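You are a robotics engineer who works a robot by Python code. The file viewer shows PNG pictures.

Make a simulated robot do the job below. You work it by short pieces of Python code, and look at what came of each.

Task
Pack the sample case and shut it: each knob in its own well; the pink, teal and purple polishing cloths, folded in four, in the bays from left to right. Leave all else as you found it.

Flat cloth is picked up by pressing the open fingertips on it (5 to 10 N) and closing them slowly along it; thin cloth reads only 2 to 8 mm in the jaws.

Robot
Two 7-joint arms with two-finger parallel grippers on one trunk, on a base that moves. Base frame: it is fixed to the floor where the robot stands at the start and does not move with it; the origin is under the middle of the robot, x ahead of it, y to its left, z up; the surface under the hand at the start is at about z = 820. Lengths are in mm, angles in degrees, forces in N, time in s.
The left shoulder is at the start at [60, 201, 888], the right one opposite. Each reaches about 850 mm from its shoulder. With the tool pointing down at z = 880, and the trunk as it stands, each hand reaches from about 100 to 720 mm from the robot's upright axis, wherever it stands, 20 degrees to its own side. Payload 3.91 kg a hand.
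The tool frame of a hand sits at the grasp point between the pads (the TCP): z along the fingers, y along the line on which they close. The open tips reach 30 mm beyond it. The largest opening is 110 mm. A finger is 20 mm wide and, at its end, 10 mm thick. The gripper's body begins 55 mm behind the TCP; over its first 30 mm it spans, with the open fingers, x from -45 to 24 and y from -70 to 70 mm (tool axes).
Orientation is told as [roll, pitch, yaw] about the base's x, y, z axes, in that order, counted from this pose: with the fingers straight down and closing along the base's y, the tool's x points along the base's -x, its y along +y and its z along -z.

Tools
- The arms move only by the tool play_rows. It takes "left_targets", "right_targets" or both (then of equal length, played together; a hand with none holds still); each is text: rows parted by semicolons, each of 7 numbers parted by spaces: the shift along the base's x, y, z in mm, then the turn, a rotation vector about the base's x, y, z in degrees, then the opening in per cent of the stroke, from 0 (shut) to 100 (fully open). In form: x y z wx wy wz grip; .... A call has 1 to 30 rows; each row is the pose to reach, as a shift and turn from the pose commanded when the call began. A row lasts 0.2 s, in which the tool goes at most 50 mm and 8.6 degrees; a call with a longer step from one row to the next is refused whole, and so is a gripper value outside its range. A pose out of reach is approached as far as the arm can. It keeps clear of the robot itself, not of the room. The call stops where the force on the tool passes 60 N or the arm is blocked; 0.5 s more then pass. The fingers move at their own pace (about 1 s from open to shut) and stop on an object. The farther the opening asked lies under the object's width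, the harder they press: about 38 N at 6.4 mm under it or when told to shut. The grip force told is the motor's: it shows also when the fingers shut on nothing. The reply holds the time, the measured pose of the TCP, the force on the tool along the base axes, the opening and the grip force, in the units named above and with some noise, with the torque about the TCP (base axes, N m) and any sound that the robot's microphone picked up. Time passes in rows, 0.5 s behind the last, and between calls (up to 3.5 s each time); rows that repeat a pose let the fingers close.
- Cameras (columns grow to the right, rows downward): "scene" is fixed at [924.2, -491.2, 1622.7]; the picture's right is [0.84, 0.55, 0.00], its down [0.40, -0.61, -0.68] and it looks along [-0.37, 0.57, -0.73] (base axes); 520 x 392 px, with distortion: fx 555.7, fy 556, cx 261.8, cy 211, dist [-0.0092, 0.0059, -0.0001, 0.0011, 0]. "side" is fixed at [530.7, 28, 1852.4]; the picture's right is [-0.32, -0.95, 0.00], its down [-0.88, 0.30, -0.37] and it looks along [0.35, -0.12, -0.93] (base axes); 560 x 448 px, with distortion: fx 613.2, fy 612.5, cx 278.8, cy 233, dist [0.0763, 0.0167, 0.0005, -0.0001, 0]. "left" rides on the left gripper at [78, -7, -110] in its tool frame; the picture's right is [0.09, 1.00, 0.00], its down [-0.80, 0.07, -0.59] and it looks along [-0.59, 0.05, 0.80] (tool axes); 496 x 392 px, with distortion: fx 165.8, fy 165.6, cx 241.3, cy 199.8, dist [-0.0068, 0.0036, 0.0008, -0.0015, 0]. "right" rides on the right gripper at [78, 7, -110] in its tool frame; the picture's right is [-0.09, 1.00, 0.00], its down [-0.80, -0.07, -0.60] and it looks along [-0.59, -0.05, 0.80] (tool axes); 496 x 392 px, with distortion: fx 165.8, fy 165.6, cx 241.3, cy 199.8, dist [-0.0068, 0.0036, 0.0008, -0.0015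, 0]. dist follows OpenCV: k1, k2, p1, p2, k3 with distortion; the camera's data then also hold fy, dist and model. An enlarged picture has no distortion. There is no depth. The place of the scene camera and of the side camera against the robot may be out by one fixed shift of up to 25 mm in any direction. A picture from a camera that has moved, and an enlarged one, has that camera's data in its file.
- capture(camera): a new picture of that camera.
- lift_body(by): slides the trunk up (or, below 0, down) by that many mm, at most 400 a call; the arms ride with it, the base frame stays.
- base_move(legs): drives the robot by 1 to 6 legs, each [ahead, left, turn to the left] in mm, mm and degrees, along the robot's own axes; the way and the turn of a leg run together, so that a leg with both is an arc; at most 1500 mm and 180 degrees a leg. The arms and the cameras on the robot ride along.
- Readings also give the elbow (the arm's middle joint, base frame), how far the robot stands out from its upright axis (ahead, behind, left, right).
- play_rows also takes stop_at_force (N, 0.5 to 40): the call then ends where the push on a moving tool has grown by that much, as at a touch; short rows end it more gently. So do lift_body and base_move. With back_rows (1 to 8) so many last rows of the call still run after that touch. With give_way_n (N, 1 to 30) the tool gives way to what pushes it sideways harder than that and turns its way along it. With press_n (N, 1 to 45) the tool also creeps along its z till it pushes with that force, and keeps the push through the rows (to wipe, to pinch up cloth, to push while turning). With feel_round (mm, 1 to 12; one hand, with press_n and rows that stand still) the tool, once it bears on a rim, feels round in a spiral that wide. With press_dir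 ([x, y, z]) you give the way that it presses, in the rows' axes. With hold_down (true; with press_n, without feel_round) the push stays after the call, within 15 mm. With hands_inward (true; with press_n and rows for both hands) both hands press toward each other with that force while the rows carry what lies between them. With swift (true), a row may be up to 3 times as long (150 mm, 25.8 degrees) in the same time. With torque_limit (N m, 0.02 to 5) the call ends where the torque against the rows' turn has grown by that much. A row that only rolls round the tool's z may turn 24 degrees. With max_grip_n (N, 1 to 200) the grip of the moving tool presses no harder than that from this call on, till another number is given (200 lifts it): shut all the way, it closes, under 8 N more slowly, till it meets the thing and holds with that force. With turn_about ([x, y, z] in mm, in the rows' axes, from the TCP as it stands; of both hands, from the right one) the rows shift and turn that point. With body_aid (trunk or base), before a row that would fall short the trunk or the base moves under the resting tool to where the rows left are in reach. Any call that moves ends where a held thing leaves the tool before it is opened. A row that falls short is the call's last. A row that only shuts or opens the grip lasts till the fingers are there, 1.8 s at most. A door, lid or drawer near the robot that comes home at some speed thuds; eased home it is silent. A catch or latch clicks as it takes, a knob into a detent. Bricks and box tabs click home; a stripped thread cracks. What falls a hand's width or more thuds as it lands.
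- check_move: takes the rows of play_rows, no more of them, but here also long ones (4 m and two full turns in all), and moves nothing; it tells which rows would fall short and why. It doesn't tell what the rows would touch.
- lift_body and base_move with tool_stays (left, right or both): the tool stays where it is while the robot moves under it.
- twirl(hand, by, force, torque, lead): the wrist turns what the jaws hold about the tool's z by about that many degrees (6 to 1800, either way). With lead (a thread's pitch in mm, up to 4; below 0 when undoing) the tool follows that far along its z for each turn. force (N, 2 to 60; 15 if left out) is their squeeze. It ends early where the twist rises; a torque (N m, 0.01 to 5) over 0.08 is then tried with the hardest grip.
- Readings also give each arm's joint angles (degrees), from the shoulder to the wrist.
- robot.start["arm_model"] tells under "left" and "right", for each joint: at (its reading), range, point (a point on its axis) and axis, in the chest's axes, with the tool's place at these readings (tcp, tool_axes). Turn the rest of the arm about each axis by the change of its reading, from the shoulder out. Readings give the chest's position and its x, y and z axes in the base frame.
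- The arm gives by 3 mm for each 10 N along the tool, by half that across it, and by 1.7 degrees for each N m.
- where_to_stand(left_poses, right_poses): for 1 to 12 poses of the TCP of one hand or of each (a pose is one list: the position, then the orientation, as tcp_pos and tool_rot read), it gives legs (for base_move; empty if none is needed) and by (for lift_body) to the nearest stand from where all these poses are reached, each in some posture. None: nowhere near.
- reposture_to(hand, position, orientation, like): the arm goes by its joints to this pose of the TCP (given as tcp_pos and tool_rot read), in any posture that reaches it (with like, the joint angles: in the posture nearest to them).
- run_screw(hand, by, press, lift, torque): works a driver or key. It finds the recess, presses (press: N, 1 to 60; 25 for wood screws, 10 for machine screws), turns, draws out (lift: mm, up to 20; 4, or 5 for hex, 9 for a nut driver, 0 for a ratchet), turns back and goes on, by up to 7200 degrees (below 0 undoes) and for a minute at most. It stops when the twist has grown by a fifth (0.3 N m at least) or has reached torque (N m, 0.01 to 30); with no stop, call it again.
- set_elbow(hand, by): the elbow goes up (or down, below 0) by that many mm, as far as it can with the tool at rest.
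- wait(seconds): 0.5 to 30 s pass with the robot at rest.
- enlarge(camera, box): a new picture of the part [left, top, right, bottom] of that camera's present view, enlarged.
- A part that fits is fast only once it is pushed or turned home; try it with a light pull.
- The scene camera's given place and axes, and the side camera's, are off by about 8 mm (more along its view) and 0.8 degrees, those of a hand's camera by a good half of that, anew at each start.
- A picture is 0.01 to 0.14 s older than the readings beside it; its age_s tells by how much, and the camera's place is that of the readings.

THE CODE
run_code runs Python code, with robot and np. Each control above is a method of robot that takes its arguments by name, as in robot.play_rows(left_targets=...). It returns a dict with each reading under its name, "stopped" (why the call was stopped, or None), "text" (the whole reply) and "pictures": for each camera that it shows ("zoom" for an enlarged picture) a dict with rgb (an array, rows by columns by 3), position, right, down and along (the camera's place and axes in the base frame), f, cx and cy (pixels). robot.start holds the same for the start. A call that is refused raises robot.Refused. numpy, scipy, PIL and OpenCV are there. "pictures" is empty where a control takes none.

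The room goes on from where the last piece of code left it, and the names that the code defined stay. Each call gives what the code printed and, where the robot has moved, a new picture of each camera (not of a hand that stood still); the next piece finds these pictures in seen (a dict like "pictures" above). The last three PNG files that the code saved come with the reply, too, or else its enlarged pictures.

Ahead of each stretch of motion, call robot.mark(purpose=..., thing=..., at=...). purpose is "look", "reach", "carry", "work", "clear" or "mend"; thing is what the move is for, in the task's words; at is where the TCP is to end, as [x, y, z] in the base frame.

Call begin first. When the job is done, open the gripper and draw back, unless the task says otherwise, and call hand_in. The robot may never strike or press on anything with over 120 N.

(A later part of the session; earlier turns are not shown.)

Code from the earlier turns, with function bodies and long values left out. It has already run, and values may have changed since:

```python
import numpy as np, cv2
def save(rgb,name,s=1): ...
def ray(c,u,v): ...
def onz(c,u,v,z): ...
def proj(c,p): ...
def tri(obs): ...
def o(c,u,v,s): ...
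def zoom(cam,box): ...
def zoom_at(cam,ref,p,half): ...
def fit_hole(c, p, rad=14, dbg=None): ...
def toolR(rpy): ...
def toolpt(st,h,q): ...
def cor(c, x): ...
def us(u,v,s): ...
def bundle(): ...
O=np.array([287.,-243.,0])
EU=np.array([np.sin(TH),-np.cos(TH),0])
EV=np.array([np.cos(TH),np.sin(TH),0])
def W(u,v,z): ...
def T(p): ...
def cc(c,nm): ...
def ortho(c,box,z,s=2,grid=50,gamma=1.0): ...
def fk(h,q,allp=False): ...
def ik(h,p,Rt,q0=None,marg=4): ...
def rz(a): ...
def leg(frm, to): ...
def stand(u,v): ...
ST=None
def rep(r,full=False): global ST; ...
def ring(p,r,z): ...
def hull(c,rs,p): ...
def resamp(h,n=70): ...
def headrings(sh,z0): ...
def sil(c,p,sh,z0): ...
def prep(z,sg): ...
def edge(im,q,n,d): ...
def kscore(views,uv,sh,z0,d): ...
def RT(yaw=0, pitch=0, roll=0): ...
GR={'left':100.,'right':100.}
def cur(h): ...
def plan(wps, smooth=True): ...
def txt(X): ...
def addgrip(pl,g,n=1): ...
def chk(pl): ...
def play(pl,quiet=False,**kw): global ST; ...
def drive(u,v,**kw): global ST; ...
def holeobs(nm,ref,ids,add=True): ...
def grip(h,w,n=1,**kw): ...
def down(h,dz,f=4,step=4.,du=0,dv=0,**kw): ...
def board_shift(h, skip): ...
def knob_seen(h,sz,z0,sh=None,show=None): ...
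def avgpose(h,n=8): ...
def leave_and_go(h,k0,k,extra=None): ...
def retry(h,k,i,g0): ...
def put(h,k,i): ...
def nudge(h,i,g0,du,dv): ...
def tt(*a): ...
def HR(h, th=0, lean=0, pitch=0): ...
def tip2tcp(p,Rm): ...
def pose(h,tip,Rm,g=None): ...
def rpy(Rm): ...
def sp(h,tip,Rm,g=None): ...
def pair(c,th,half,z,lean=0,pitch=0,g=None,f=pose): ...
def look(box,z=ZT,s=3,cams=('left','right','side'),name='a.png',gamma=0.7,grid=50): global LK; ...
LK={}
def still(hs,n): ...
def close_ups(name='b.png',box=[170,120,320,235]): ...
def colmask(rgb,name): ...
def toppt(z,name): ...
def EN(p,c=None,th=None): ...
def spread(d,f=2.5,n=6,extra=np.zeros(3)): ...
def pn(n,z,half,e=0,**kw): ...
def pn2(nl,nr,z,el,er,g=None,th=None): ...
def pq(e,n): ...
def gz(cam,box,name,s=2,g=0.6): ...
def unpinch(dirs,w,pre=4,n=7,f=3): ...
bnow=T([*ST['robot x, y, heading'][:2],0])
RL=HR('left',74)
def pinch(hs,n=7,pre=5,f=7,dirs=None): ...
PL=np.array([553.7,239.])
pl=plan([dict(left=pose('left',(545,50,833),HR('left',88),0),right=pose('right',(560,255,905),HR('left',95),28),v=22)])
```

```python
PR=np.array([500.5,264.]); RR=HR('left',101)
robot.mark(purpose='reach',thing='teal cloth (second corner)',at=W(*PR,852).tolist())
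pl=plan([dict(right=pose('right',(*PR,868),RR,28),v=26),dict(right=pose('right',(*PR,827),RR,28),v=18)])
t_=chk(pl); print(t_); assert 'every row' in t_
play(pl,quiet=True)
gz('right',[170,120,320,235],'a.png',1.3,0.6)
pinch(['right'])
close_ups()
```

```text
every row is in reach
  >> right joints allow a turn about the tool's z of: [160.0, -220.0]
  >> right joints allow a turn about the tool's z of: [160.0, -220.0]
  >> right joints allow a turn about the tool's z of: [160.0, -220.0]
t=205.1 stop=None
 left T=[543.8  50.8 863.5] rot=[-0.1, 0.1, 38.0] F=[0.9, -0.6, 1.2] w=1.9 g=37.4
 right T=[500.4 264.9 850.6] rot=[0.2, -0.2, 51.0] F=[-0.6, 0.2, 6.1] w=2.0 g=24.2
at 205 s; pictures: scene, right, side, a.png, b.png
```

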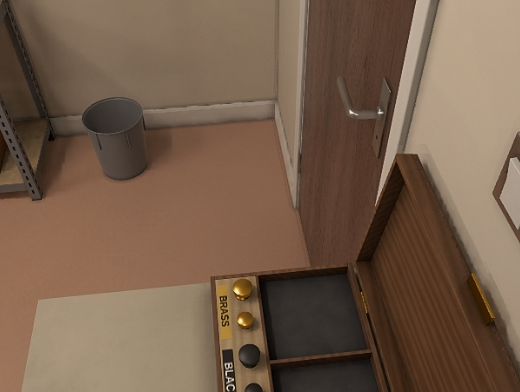

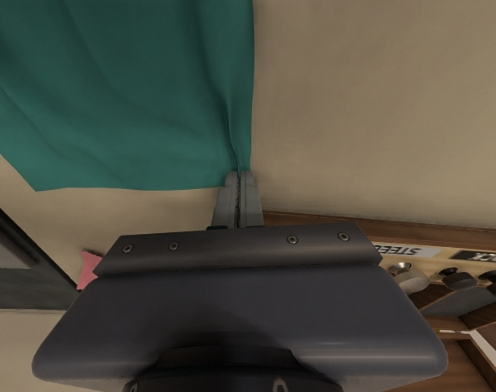

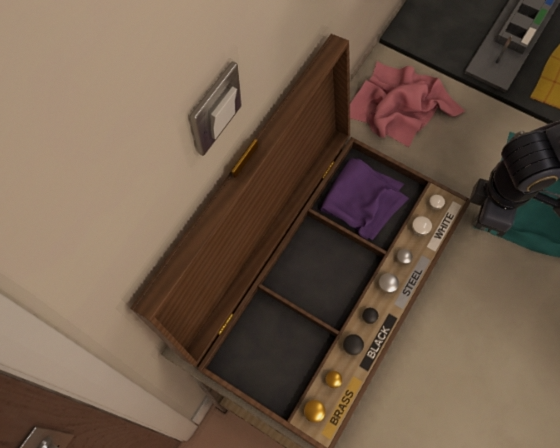

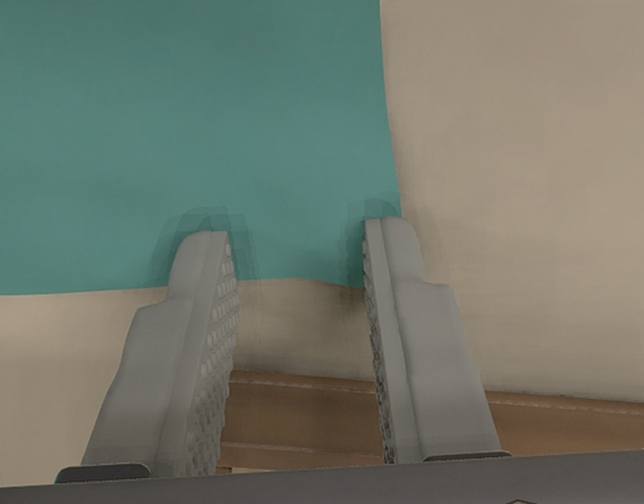

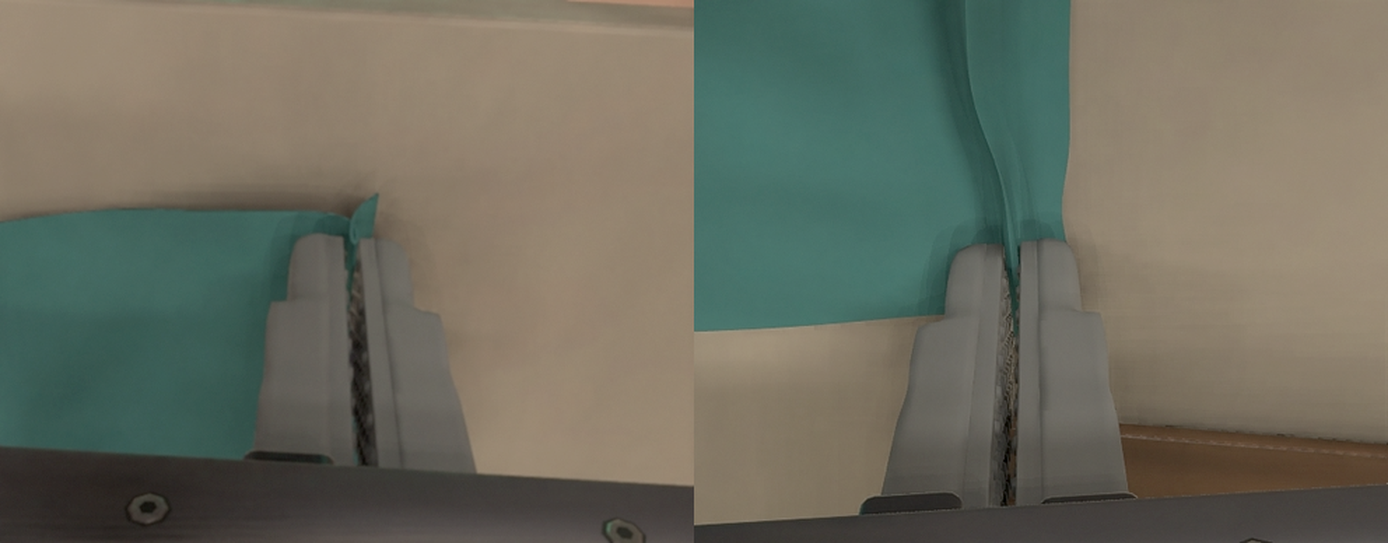

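```python
def pairf(c,th,half,z,g=None,f=pose):
    e=np.array([np.cos(np.radians(th)),np.sin(np.radians(th))]); Rm=HR('left',th)
    return dict(left=f('left',(*(np.array(c)-e*half),z),Rm,g),right=f('right',(*(np.array(c)+e*half),z),Rm,g))
CEN=np.array([335,152.]); TH1=45; E1=np.array([.7071,.7071]); N1=np.array([-.7071,.7071])
bnow=T([*ST['robot x, y, heading'][:2],0]); sh=np.array([bnow[0]-262,bnow[1]+250,0])
robot.mark(purpose='carry',thing='teal cloth',at=W(*(CEN+62*N1+106*E1),1095).tolist())
pl=plan([dict(**pairf((530,160),98,107,860),v=20),dict(**pairf((590,170),80,106,1020),v=30),dict(**pairf(CEN+62*N1,45,106,1068,f=sp),v=26,w=6)])
t_=chk(pl); print(t_); assert 'every row' in t_
play(pl)
drive(262,-250)
zs=gz('side',[380,200,560,420],'a.png',1.8,0.7)
zl=zoom('left',[190,95,300,200]); zr=zoom('right',[180,100,300,235])
save(np.hstack([np.clip((a['rgb']/255.)**0.7*255,0,255) for a in (zl,zr)]),'b.png',1.5)
```

```text
every row is in reach
t=209.4 stop=None
 left T=[ 494.8  108.4 1098.7] rot=[0.1, -0.2, -4.9] F=[0.3, 0.0, 0.0] w=1.8 g=38.3
 right T=[ 644.1  257.9 1096.8] rot=[-0.2, 0.2, -5.3] F=[-0.2, 0.1, 0.8] w=2.0 g=24.3
  >> left joints allow a turn about the tool's z of: [180.0, -180.0] | right joints allow a turn about the tool's z of: [110.0, -260.0]
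t=211.7 stop=None
 left T=[ 216.5  119.2 1099. ] rot=[0.1, -0.2, -4.9] F=[0.1, -0.3, 0.0] w=1.8 g=37.8
 right T=[ 366.8  270.4 1095.2] rot=[-0.2, 0.2, -5.1] F=[-0.3, -0.3, -1.4] w=2.0 g=24.3
 base [ 265. -250.    0.] 39.9
at 213 s; pictures: scene, right, left, side, a.png, b.png
```

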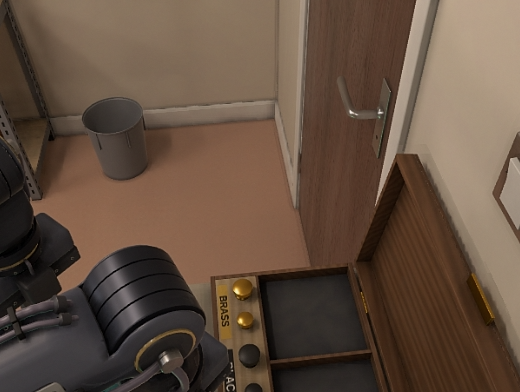

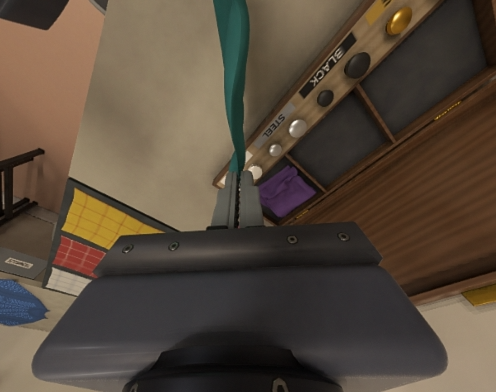

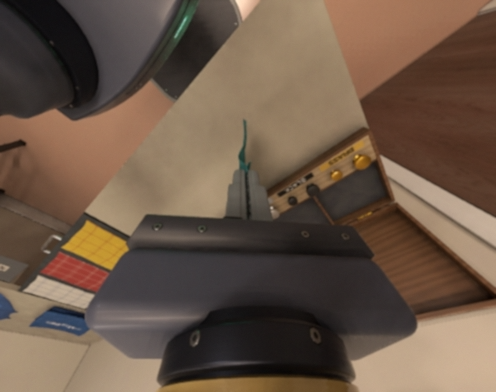

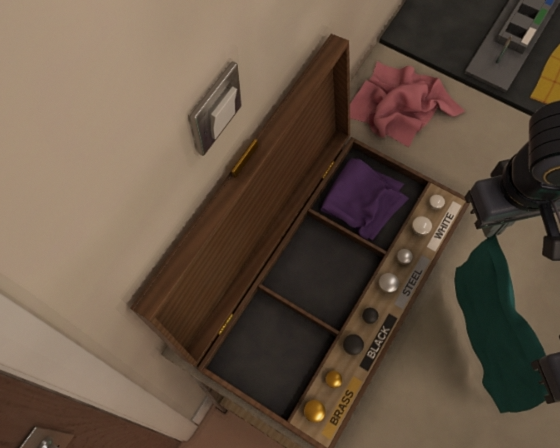

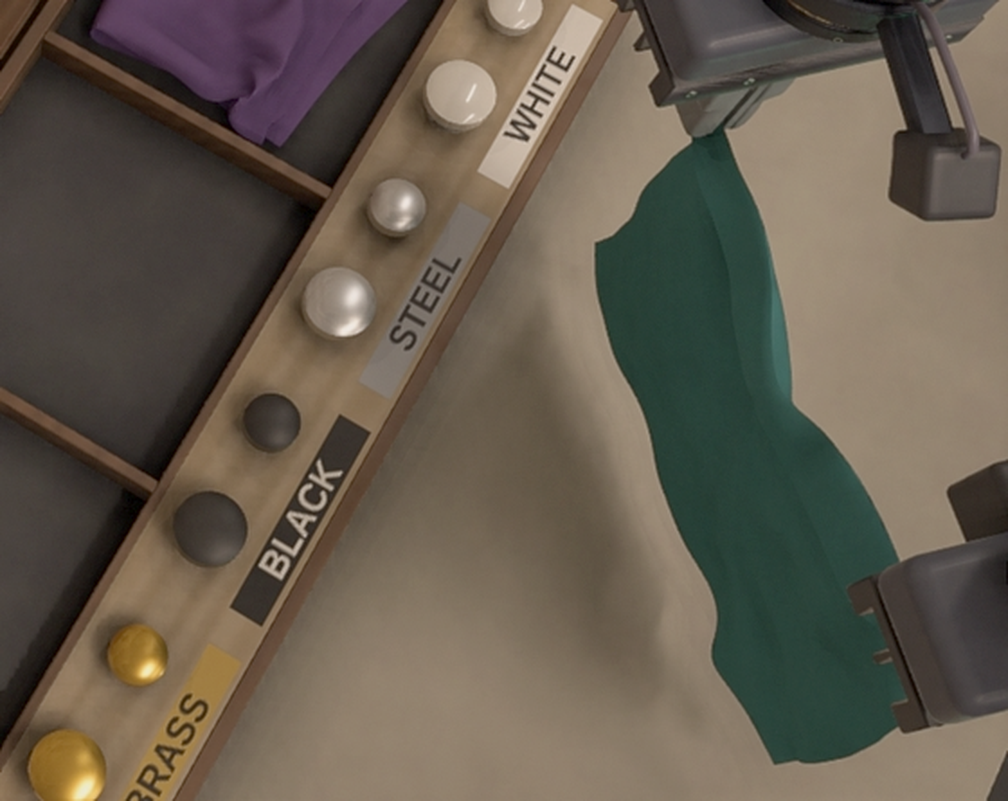

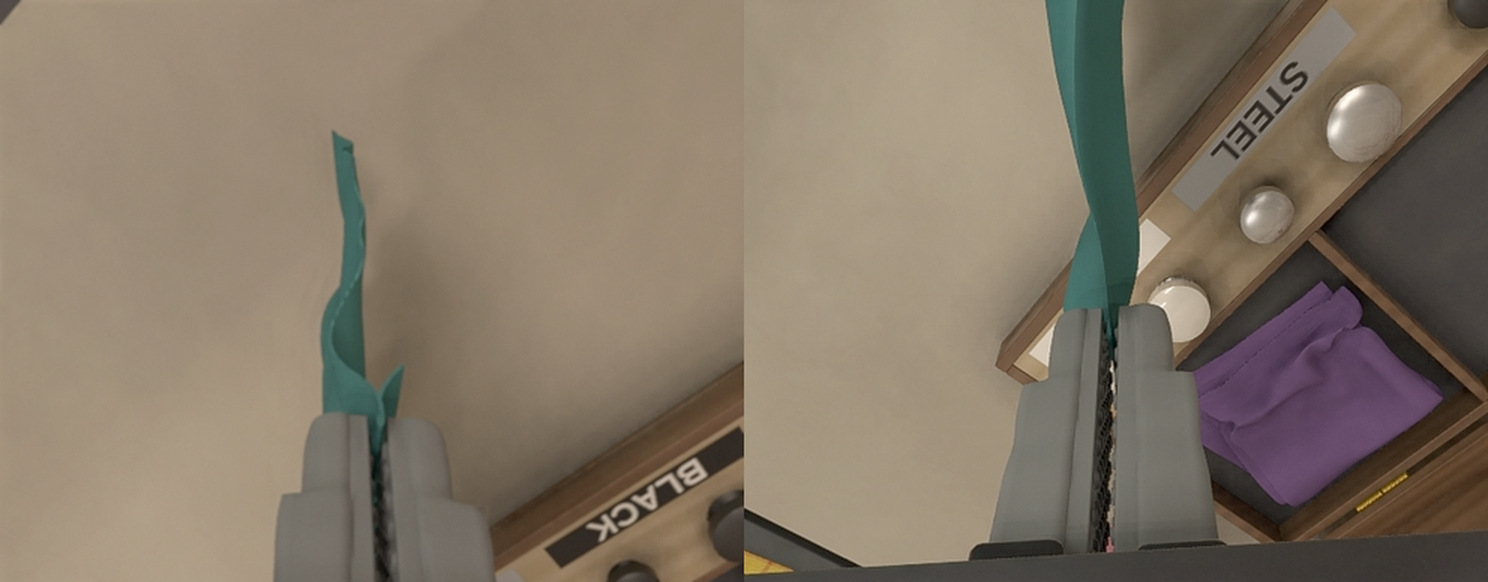

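```python
p,e=tri([o(cc(zl,'left'),334,131,1.5),o(cc(zs,'side'),775,763,1.8)]); print(T(p).round(1),e,EN(p))
pr=onz(*o(cc(zs,'side'),596,242,1.8),p[2]); print(T(pr).round(1),EN(pr),np.linalg.norm(p-pr))
print(EN(ST['left_tcp_pos']),EN(ST['right_tcp_pos']))
gz('side',[465,355,560,430],'a.png',1.4,0.55);
```

```text
[211.8 100.6 869.3] [1.1, 1.1] [-123.4   50.8  869.3]
[383.8 267.2 869.3] [116.   47.  869.3] 239.40312707374565
[-107.    60.6 1099. ] [ 106.2   61.3 1095.2]
at 214 s; pictures: a.png
```

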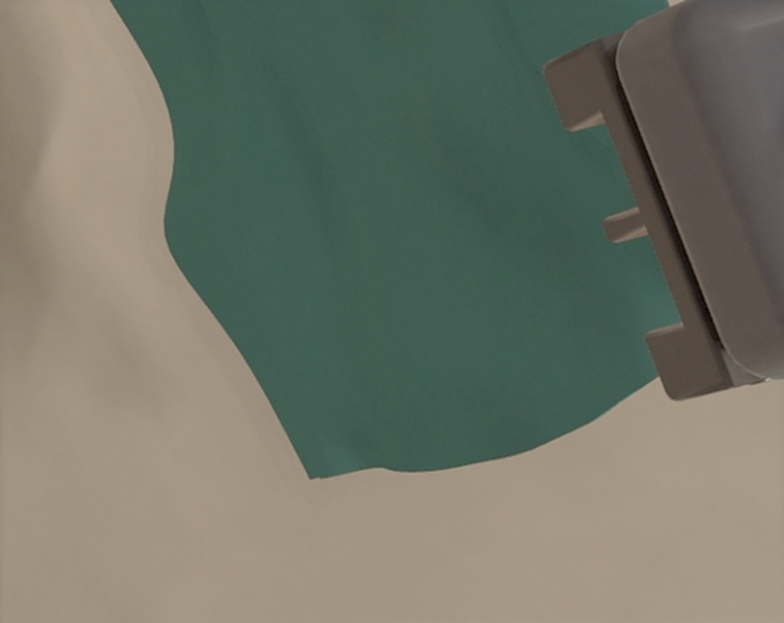

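```python
def pf2(nl,nr,z,el,er,g=None):
    Rm=HR('left',TH1)
    return dict(left=pose('left',(*(CEN+nl*N1+el*E1),z),Rm,g),right=pose('right',(*(CEN+nr*N1+er*E1),z),Rm,g))
robot.mark(purpose='work',thing='teal cloth (first fold)',at=W(*(CEN-72*N1+106*E1),935).tolist())
pl=plan([dict(**pf2(73,73,1032,-106,106),v=16),dict(**pf2(46,46,1007,-106,106),v=16),dict(**pf2(-74,-74,905,-106,106),v=20)])
t_=chk(pl); print(t_); assert 'every row' in t_
play(pl)
def orthoEN(c,box,z,s=2,grid=20,gamma=0.6):
    global O,EU,EV
    sv=(O,EU,EV); O2=W(*CEN,0); a,b=EU*E1[0]+EV*E1[1],EU*N1[0]+EV*N1[1]; O,EU,EV=O2,a,b
    try: return ortho(c,box,z,s,grid,gamma)
    finally: O,EU,EV=sv
def lookEN(box=(-150,150,-100,90),z=822,s=2.6,cams=('left','right','side'),name='a.png'):
    ims=[]
    for nm in cams:
        full=cc(robot.capture(camera=nm)['pictures'][nm],nm)
        q=proj(full,[W(*pq(e,n),z) for e in box[:2] for n in box[2:]]); H,Wd=full['rgb'].shape[:2]
        b=[max(0,q[:,0].min()-3),max(0,q[:,1].min()-3),min(Wd,q[:,0].max()+3),min(H if nm in('side','scene') else 240,q[:,1].max()+3)]
        c=full
        if b[2]-b[0]>20 and b[3]-b[1]>20 and max((b[2]-b[0])/Wd,(b[3]-b[1])/H)<0.8: c=cc(zoom(nm,b),nm)
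        LK[nm]=c; ims.append(orthoEN(c,box,z,s))
    while len(ims)%2: ims.append(ims[0]*0)
    save(np.vstack([np.hstack(ims[i:i+2]) for i in range(0,len(ims),2)]),name)
lookEN()
```

```text
every row is in reach
t=218.4 stop=None
 left T=[313.   22.9 934.9] rot=[0.1, -0.1, -4.7] F=[1.3, 0.1, -0.4] w=1.8 g=38.4
 right T=[459.8 175.  935.2] rot=[-0.1, -0.2, -5.2] F=[0.2, 0.2, 0.5] w=2.0 g=24.2
  >> left joints allow a turn about the tool's z of: [240.0, -190.0] | right joints allow a turn about the tool's z of: [160.0, -270.0]
at 218 s; pictures: scene, right, left, side, a.png
```

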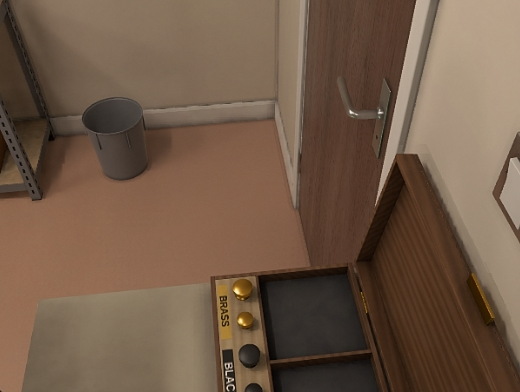

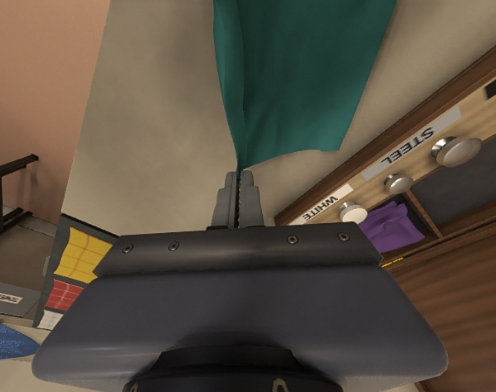

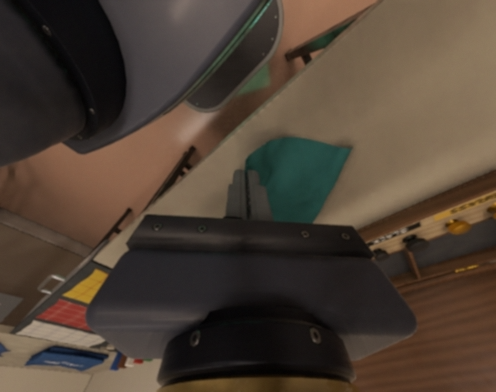

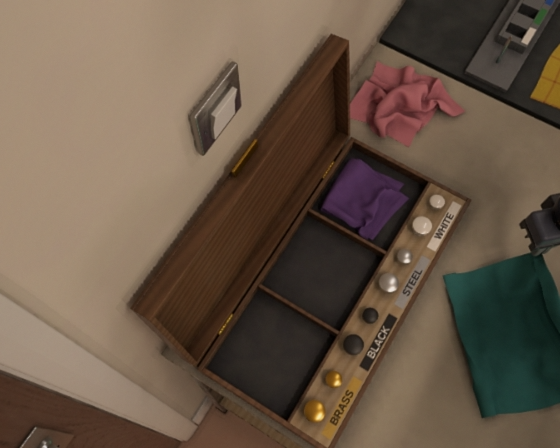

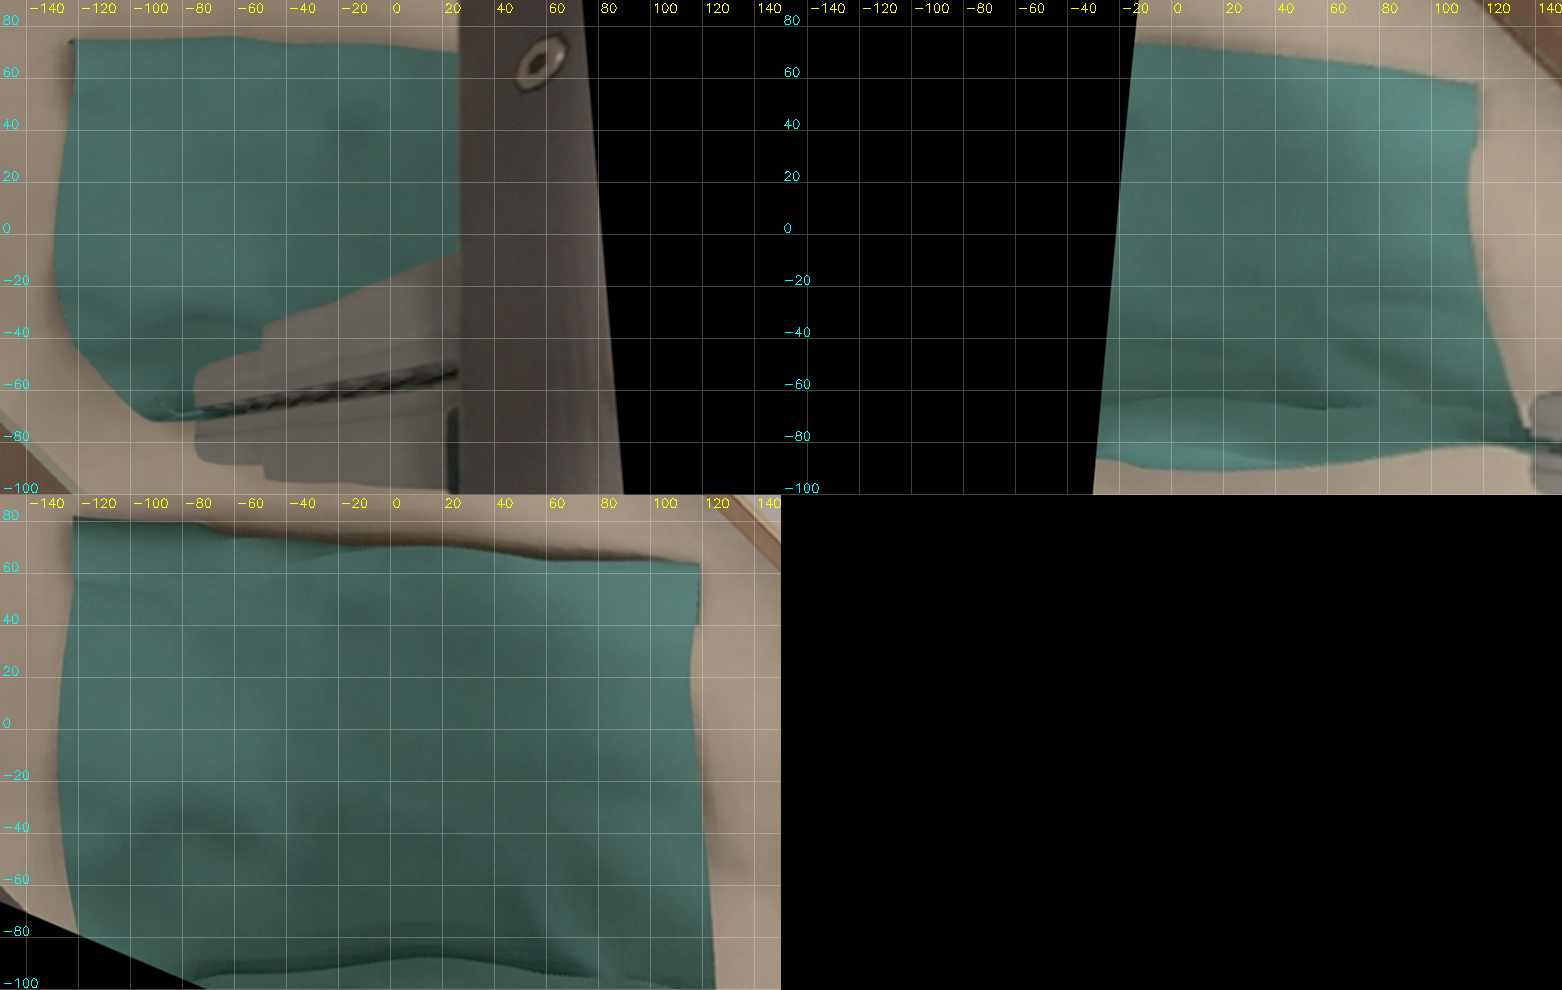

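```python
gz('right',[290,110,372,175],'a.png',1.5,0.5); gz('left',[295,120,377,185],'b.png',1.5,0.5); gz('side',[425,245,560,430],'c.png',2.4,0.5);
```

```text
at 218 s; pictures: a.png, b.png, c.png
```

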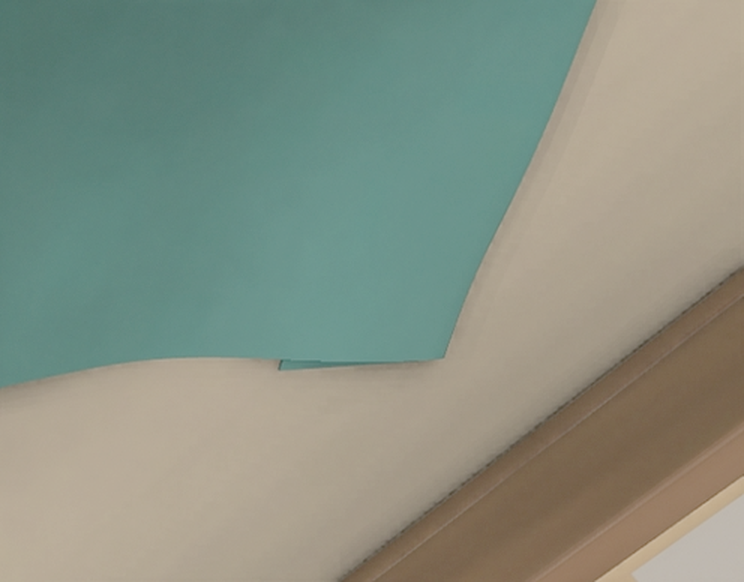

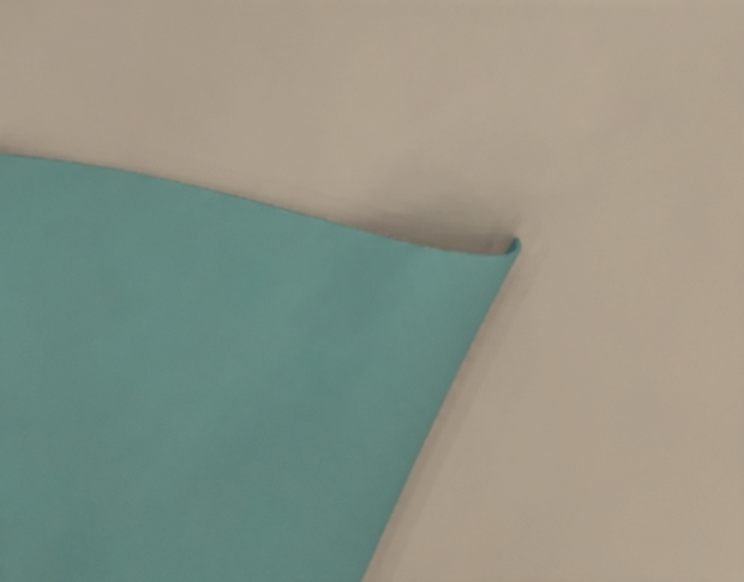

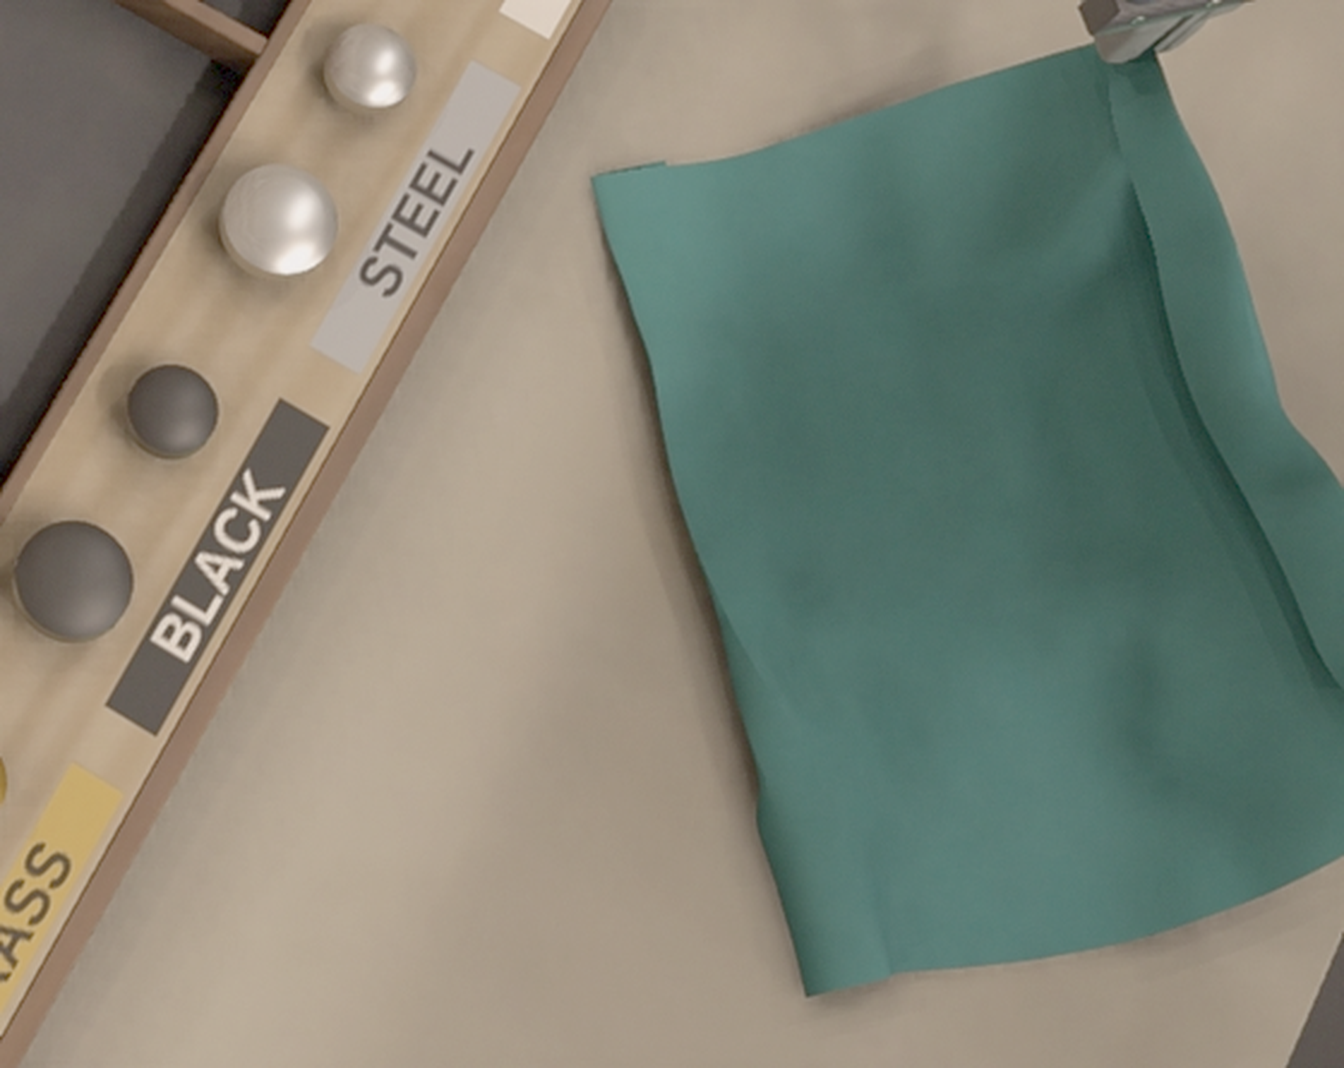

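```python
robot.mark(purpose='mend',thing='teal cloth (edge tucked under)',at=W(*(CEN+92*N1+106*E1),1082).tolist())
pl=plan([dict(**pf2(20,20,1015,-106,106),v=26),dict(**pf2(60,60,1052,-106,106),v=20),dict(**pf2(92,92,1052,-106,106),v=12)])
t_=chk(pl); print(t_); assert 'every row' in t_
play(pl)
zs=gz('side',[410,240,560,440],'a.png',2.2,0.55)
zl=zoom('left',[205,95,290,180]); zr=zoom('right',[170,0,320,200])
save(np.hstack([np.clip((a['rgb']/255.)**0.6*255,0,255) for a in (zl,zr)]),'b.png',1.6)
```

```text
every row is in reach
t=222.2 stop=None
 left T=[ 194.7  144.6 1082.3] rot=[-0.3, 0.1, -5.3] F=[-0.2, -0.4, -0.4] w=1.8 g=38.3
 right T=[ 346.   291.2 1082.8] rot=[0.1, 0.1, -5.0] F=[0.1, -0.1, -1.1] w=2.0 g=24.1
  >> left joints allow a turn about the tool's z of: [170.0, -190.0] | right joints allow a turn about the tool's z of: [110.0, -260.0]
at 222 s; pictures: scene, right, left, side, a.png, b.png
```

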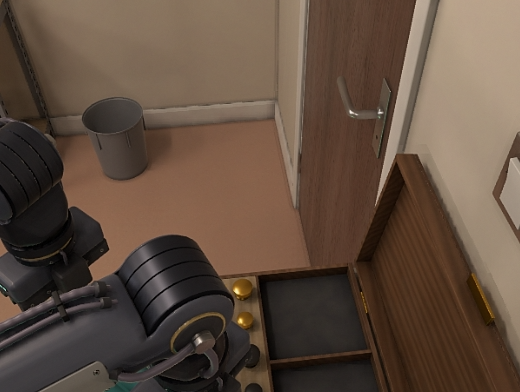

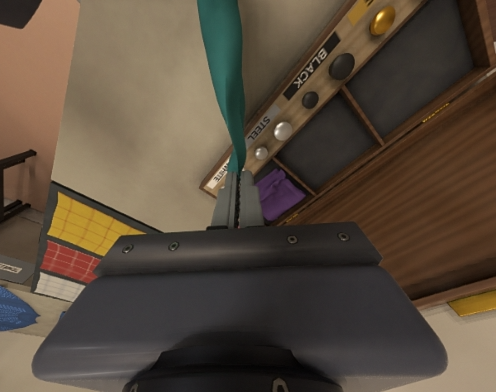

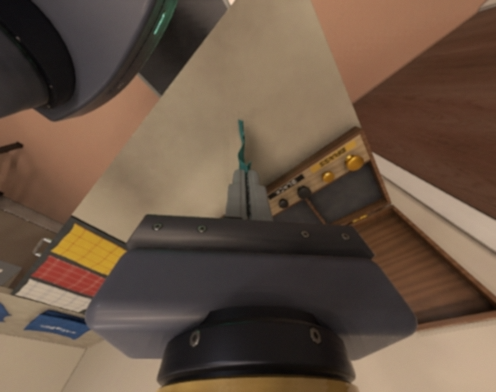

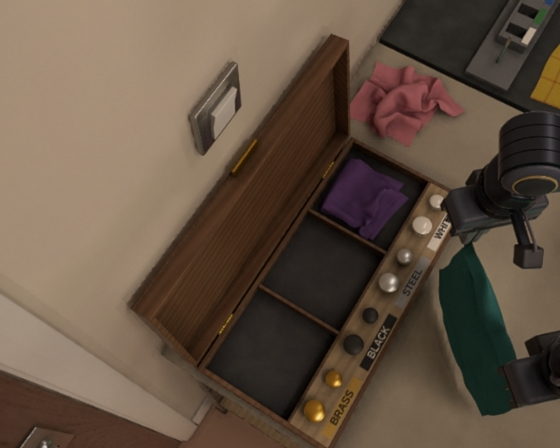

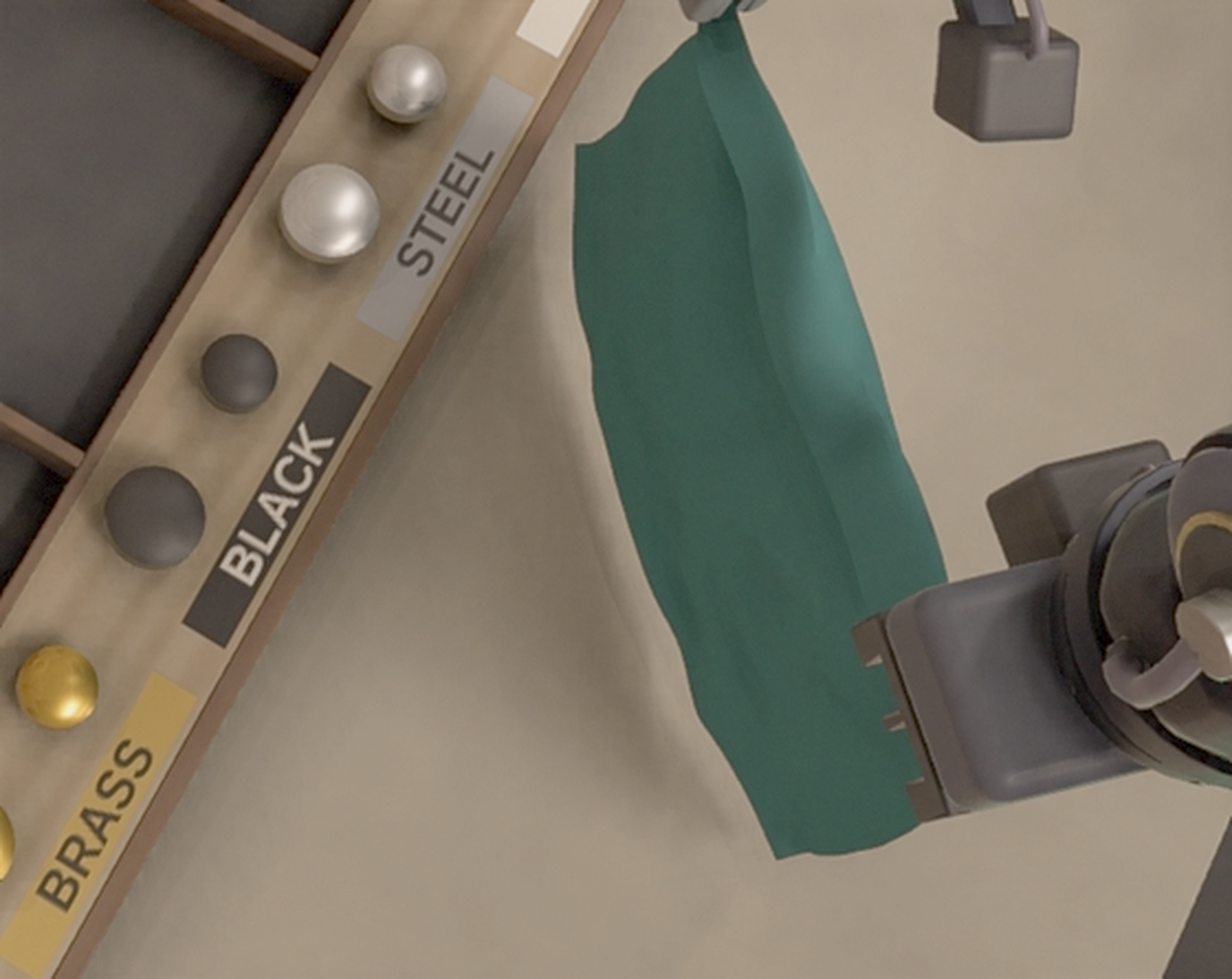

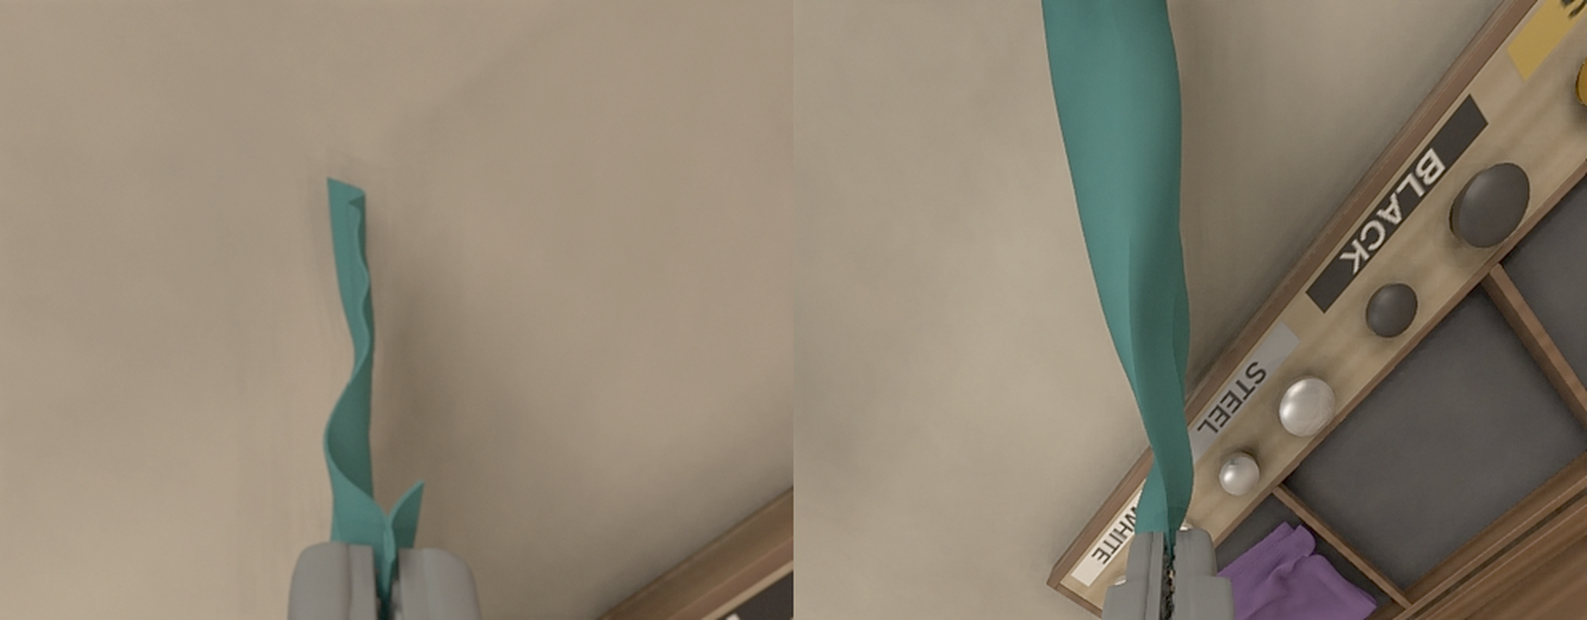

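```python
p,e=tri([o(cc(zl,'left'),329,179,1.6),o(cc(zs,'side'),777,858,2.2)]); print(T(p).round(1),e,EN(p))
for zz in (830,840,850): pr=onz(*o(cc(zs,'side'),576,145,2.2),zz); print(EN(pr),np.linalg.norm(p-pr).round())
robot.mark(purpose='work',thing='teal cloth (first fold)',at=W(*(CEN-88*N1+110*E1),942).tolist())
pl=plan([dict(**pf2(78,78,1040,-105,107),v=18),dict(**pf2(20,20,1016,-103,109),v=36),dict(**pf2(-20,-20,985,-102,110),v=28)])
play(pl)
gz('side',[425,245,560,430],'c.png',2.4,0.5); lookEN()
```

```text
[192.9 126.6 829.2] [0.5, 0.5] [-118.4   82.5  829.2]
[128.7  68.7 830. ] 247.0
[126.   72.1 840. ] 245.0
[123.4  75.6 850. ] 243.0
t=224.8 stop=None
 left T=[ 277.9   64.7 1015.3] rot=[0.2, 0.0, -5.3] F=[-0.1, -0.4, 0.4] w=1.8 g=38.4
 right T=[ 425.8  216.4 1014.8] rot=[0.2, 0.1, -5.0] F=[-0.5, -0.1, 0.7] w=2.0 g=24.1
  >> left joints allow a turn about the tool's z of: [230.0, -200.0] | right joints allow a turn about the tool's z of: [110.0, -270.0]
at 225 s; pictures: scene, right, left, side, c.png, a.png
```

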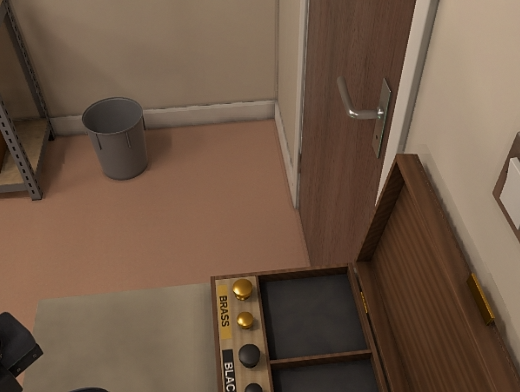

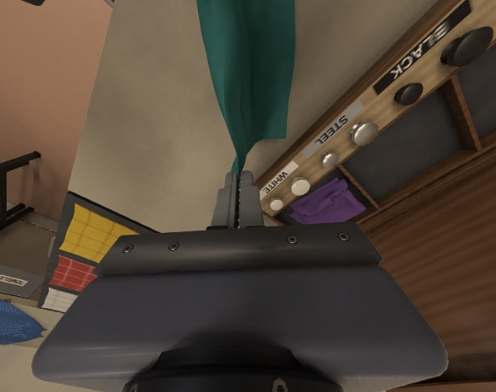

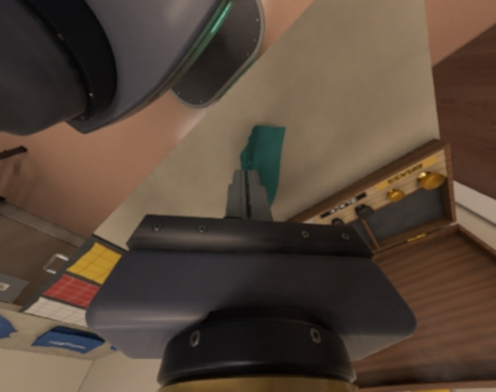

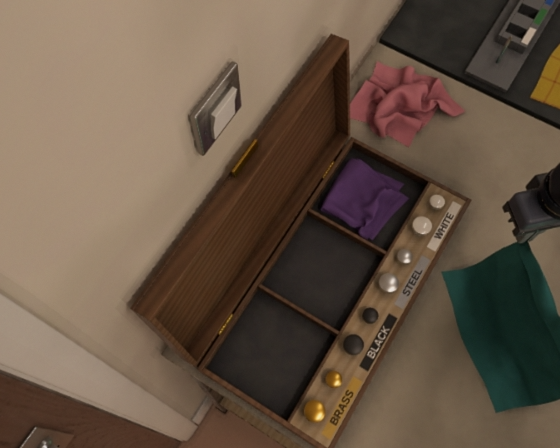

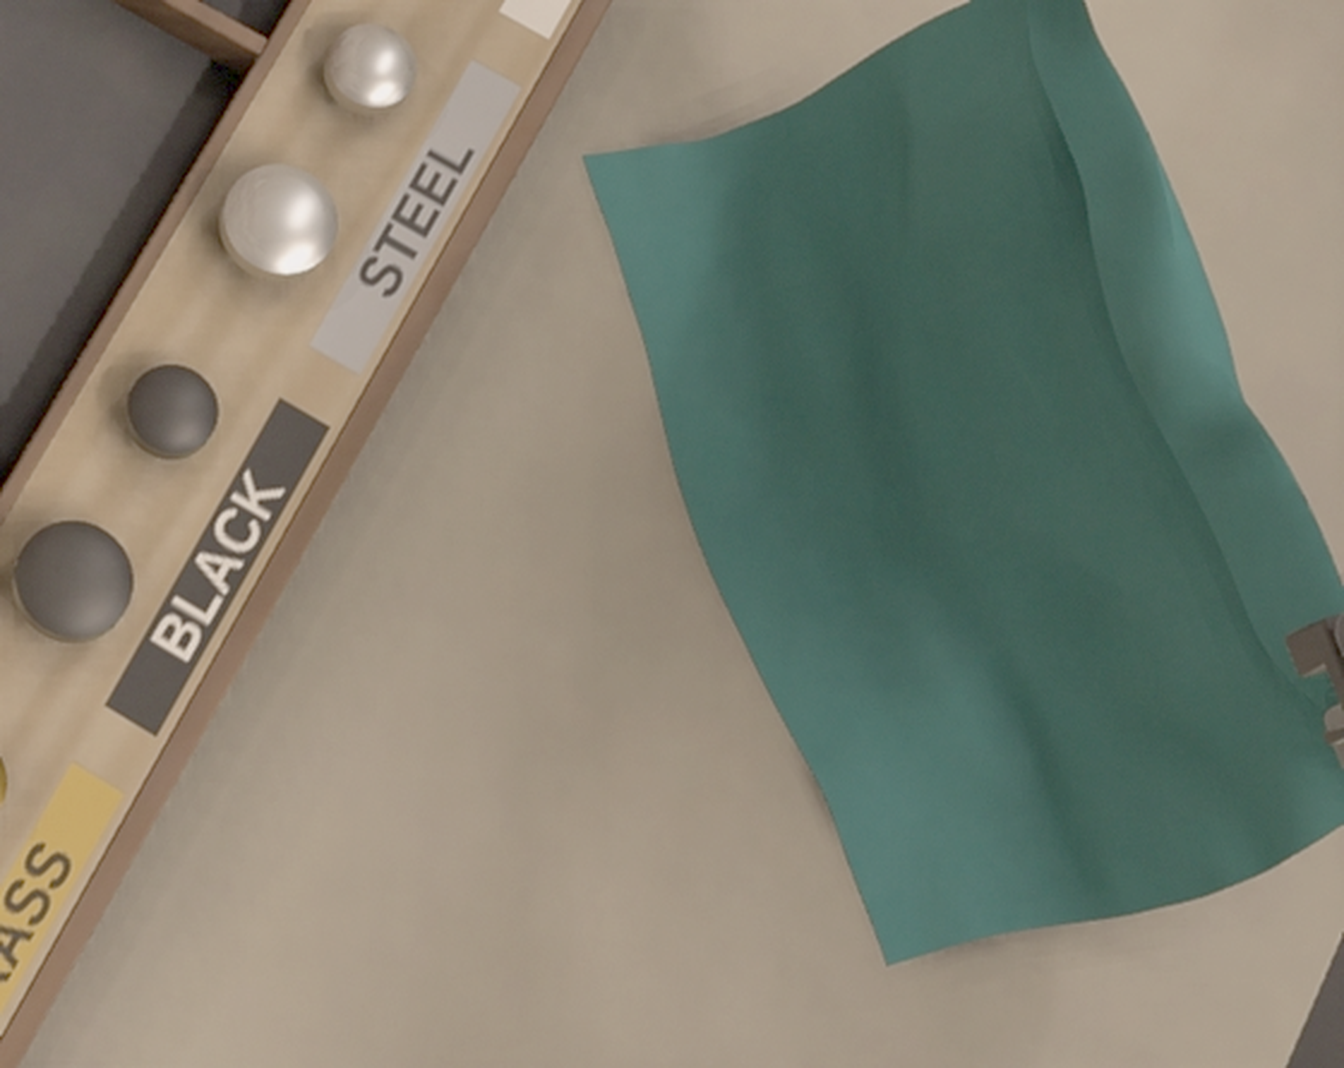

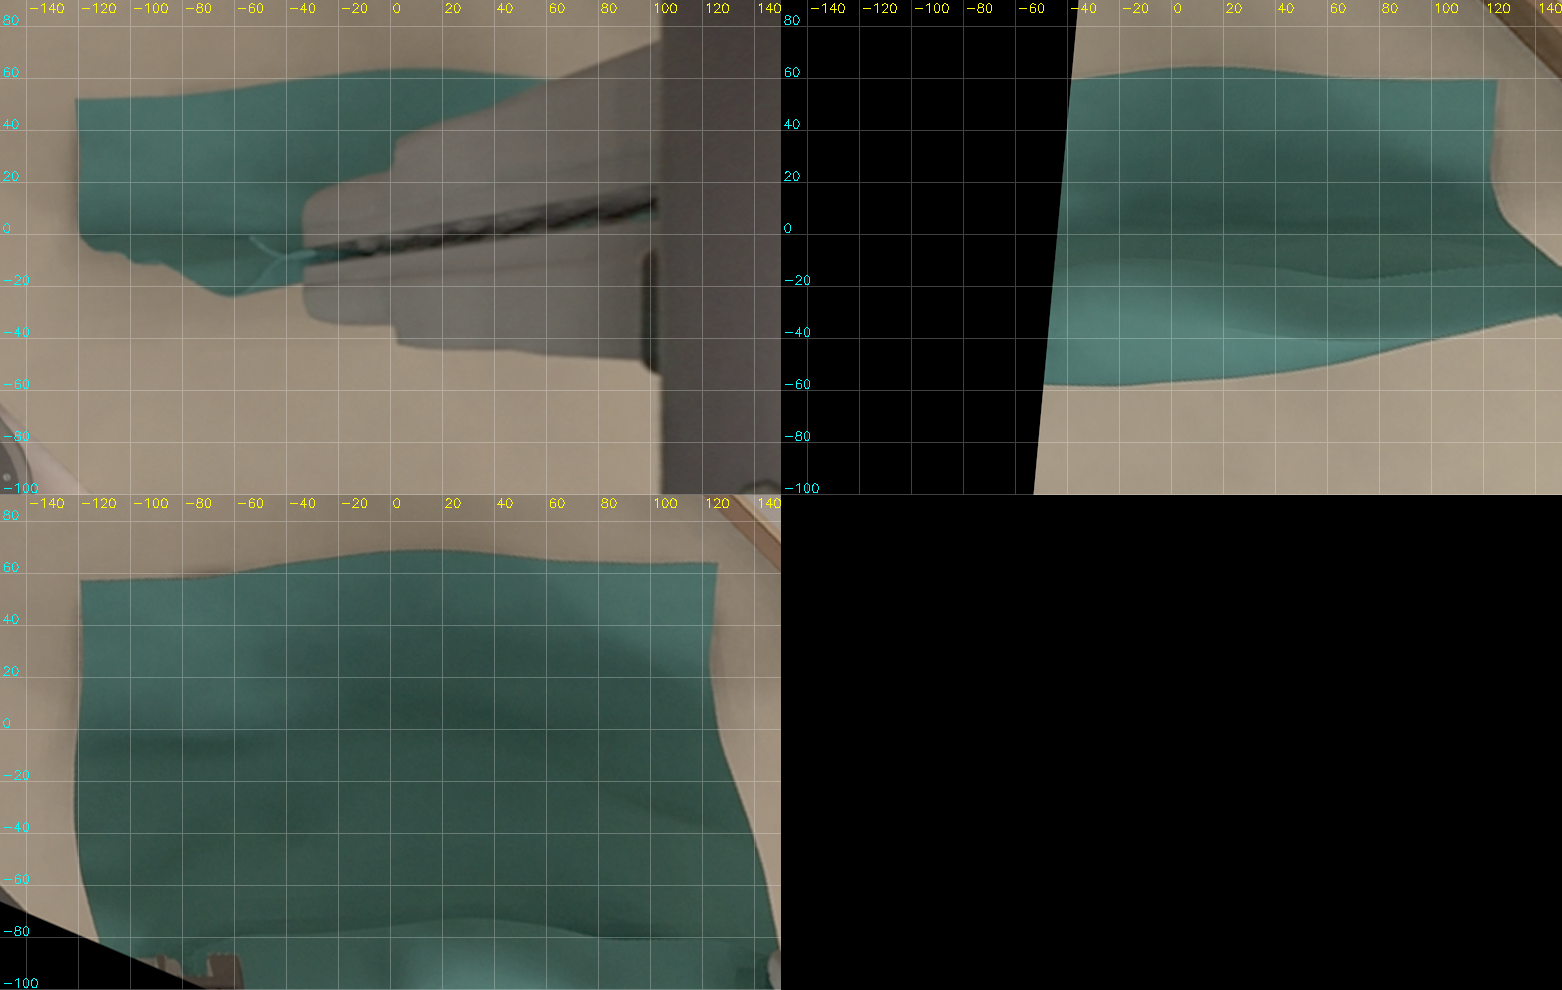

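```python
robot.mark(purpose='work',thing='teal cloth (first fold)',at=W(*(CEN+34*N1+113*E1),858).tolist())
pl=plan([dict(**pf2(-86,-80,918,-104,112),v=20),dict(**pf2(-45,-39,912,-104,112),v=18),dict(**pf2(-5,1,885,-104,112),v=18),dict(**pf2(19,25,852,-104,113),v=14),dict(**pf2(27,33,828,-104,113),v=10)])
t_=chk(pl); print(t_); assert 'every row' in t_
play(pl)
lookEN(); close_ups(box=[130,110,360,235])
```

```text
every row is in reach
t=229.3 stop=None
 left T=[242.3  97.1 857.5] rot=[0.2, -0.1, -5.3] F=[1.1, -0.4, -0.4] w=1.8 g=37.5
 right T=[391.2 255.7 857.9] rot=[-0.2, 0.1, -5.1] F=[-0.7, -0.7, 0.3] w=2.0 g=24.3
  >> left joints allow a turn about the tool's z of: [210.0, -240.0] | right joints allow a turn about the tool's z of: [150.0, -270.0]
at 229 s; pictures: scene, right, left, side, a.png, b.png
```

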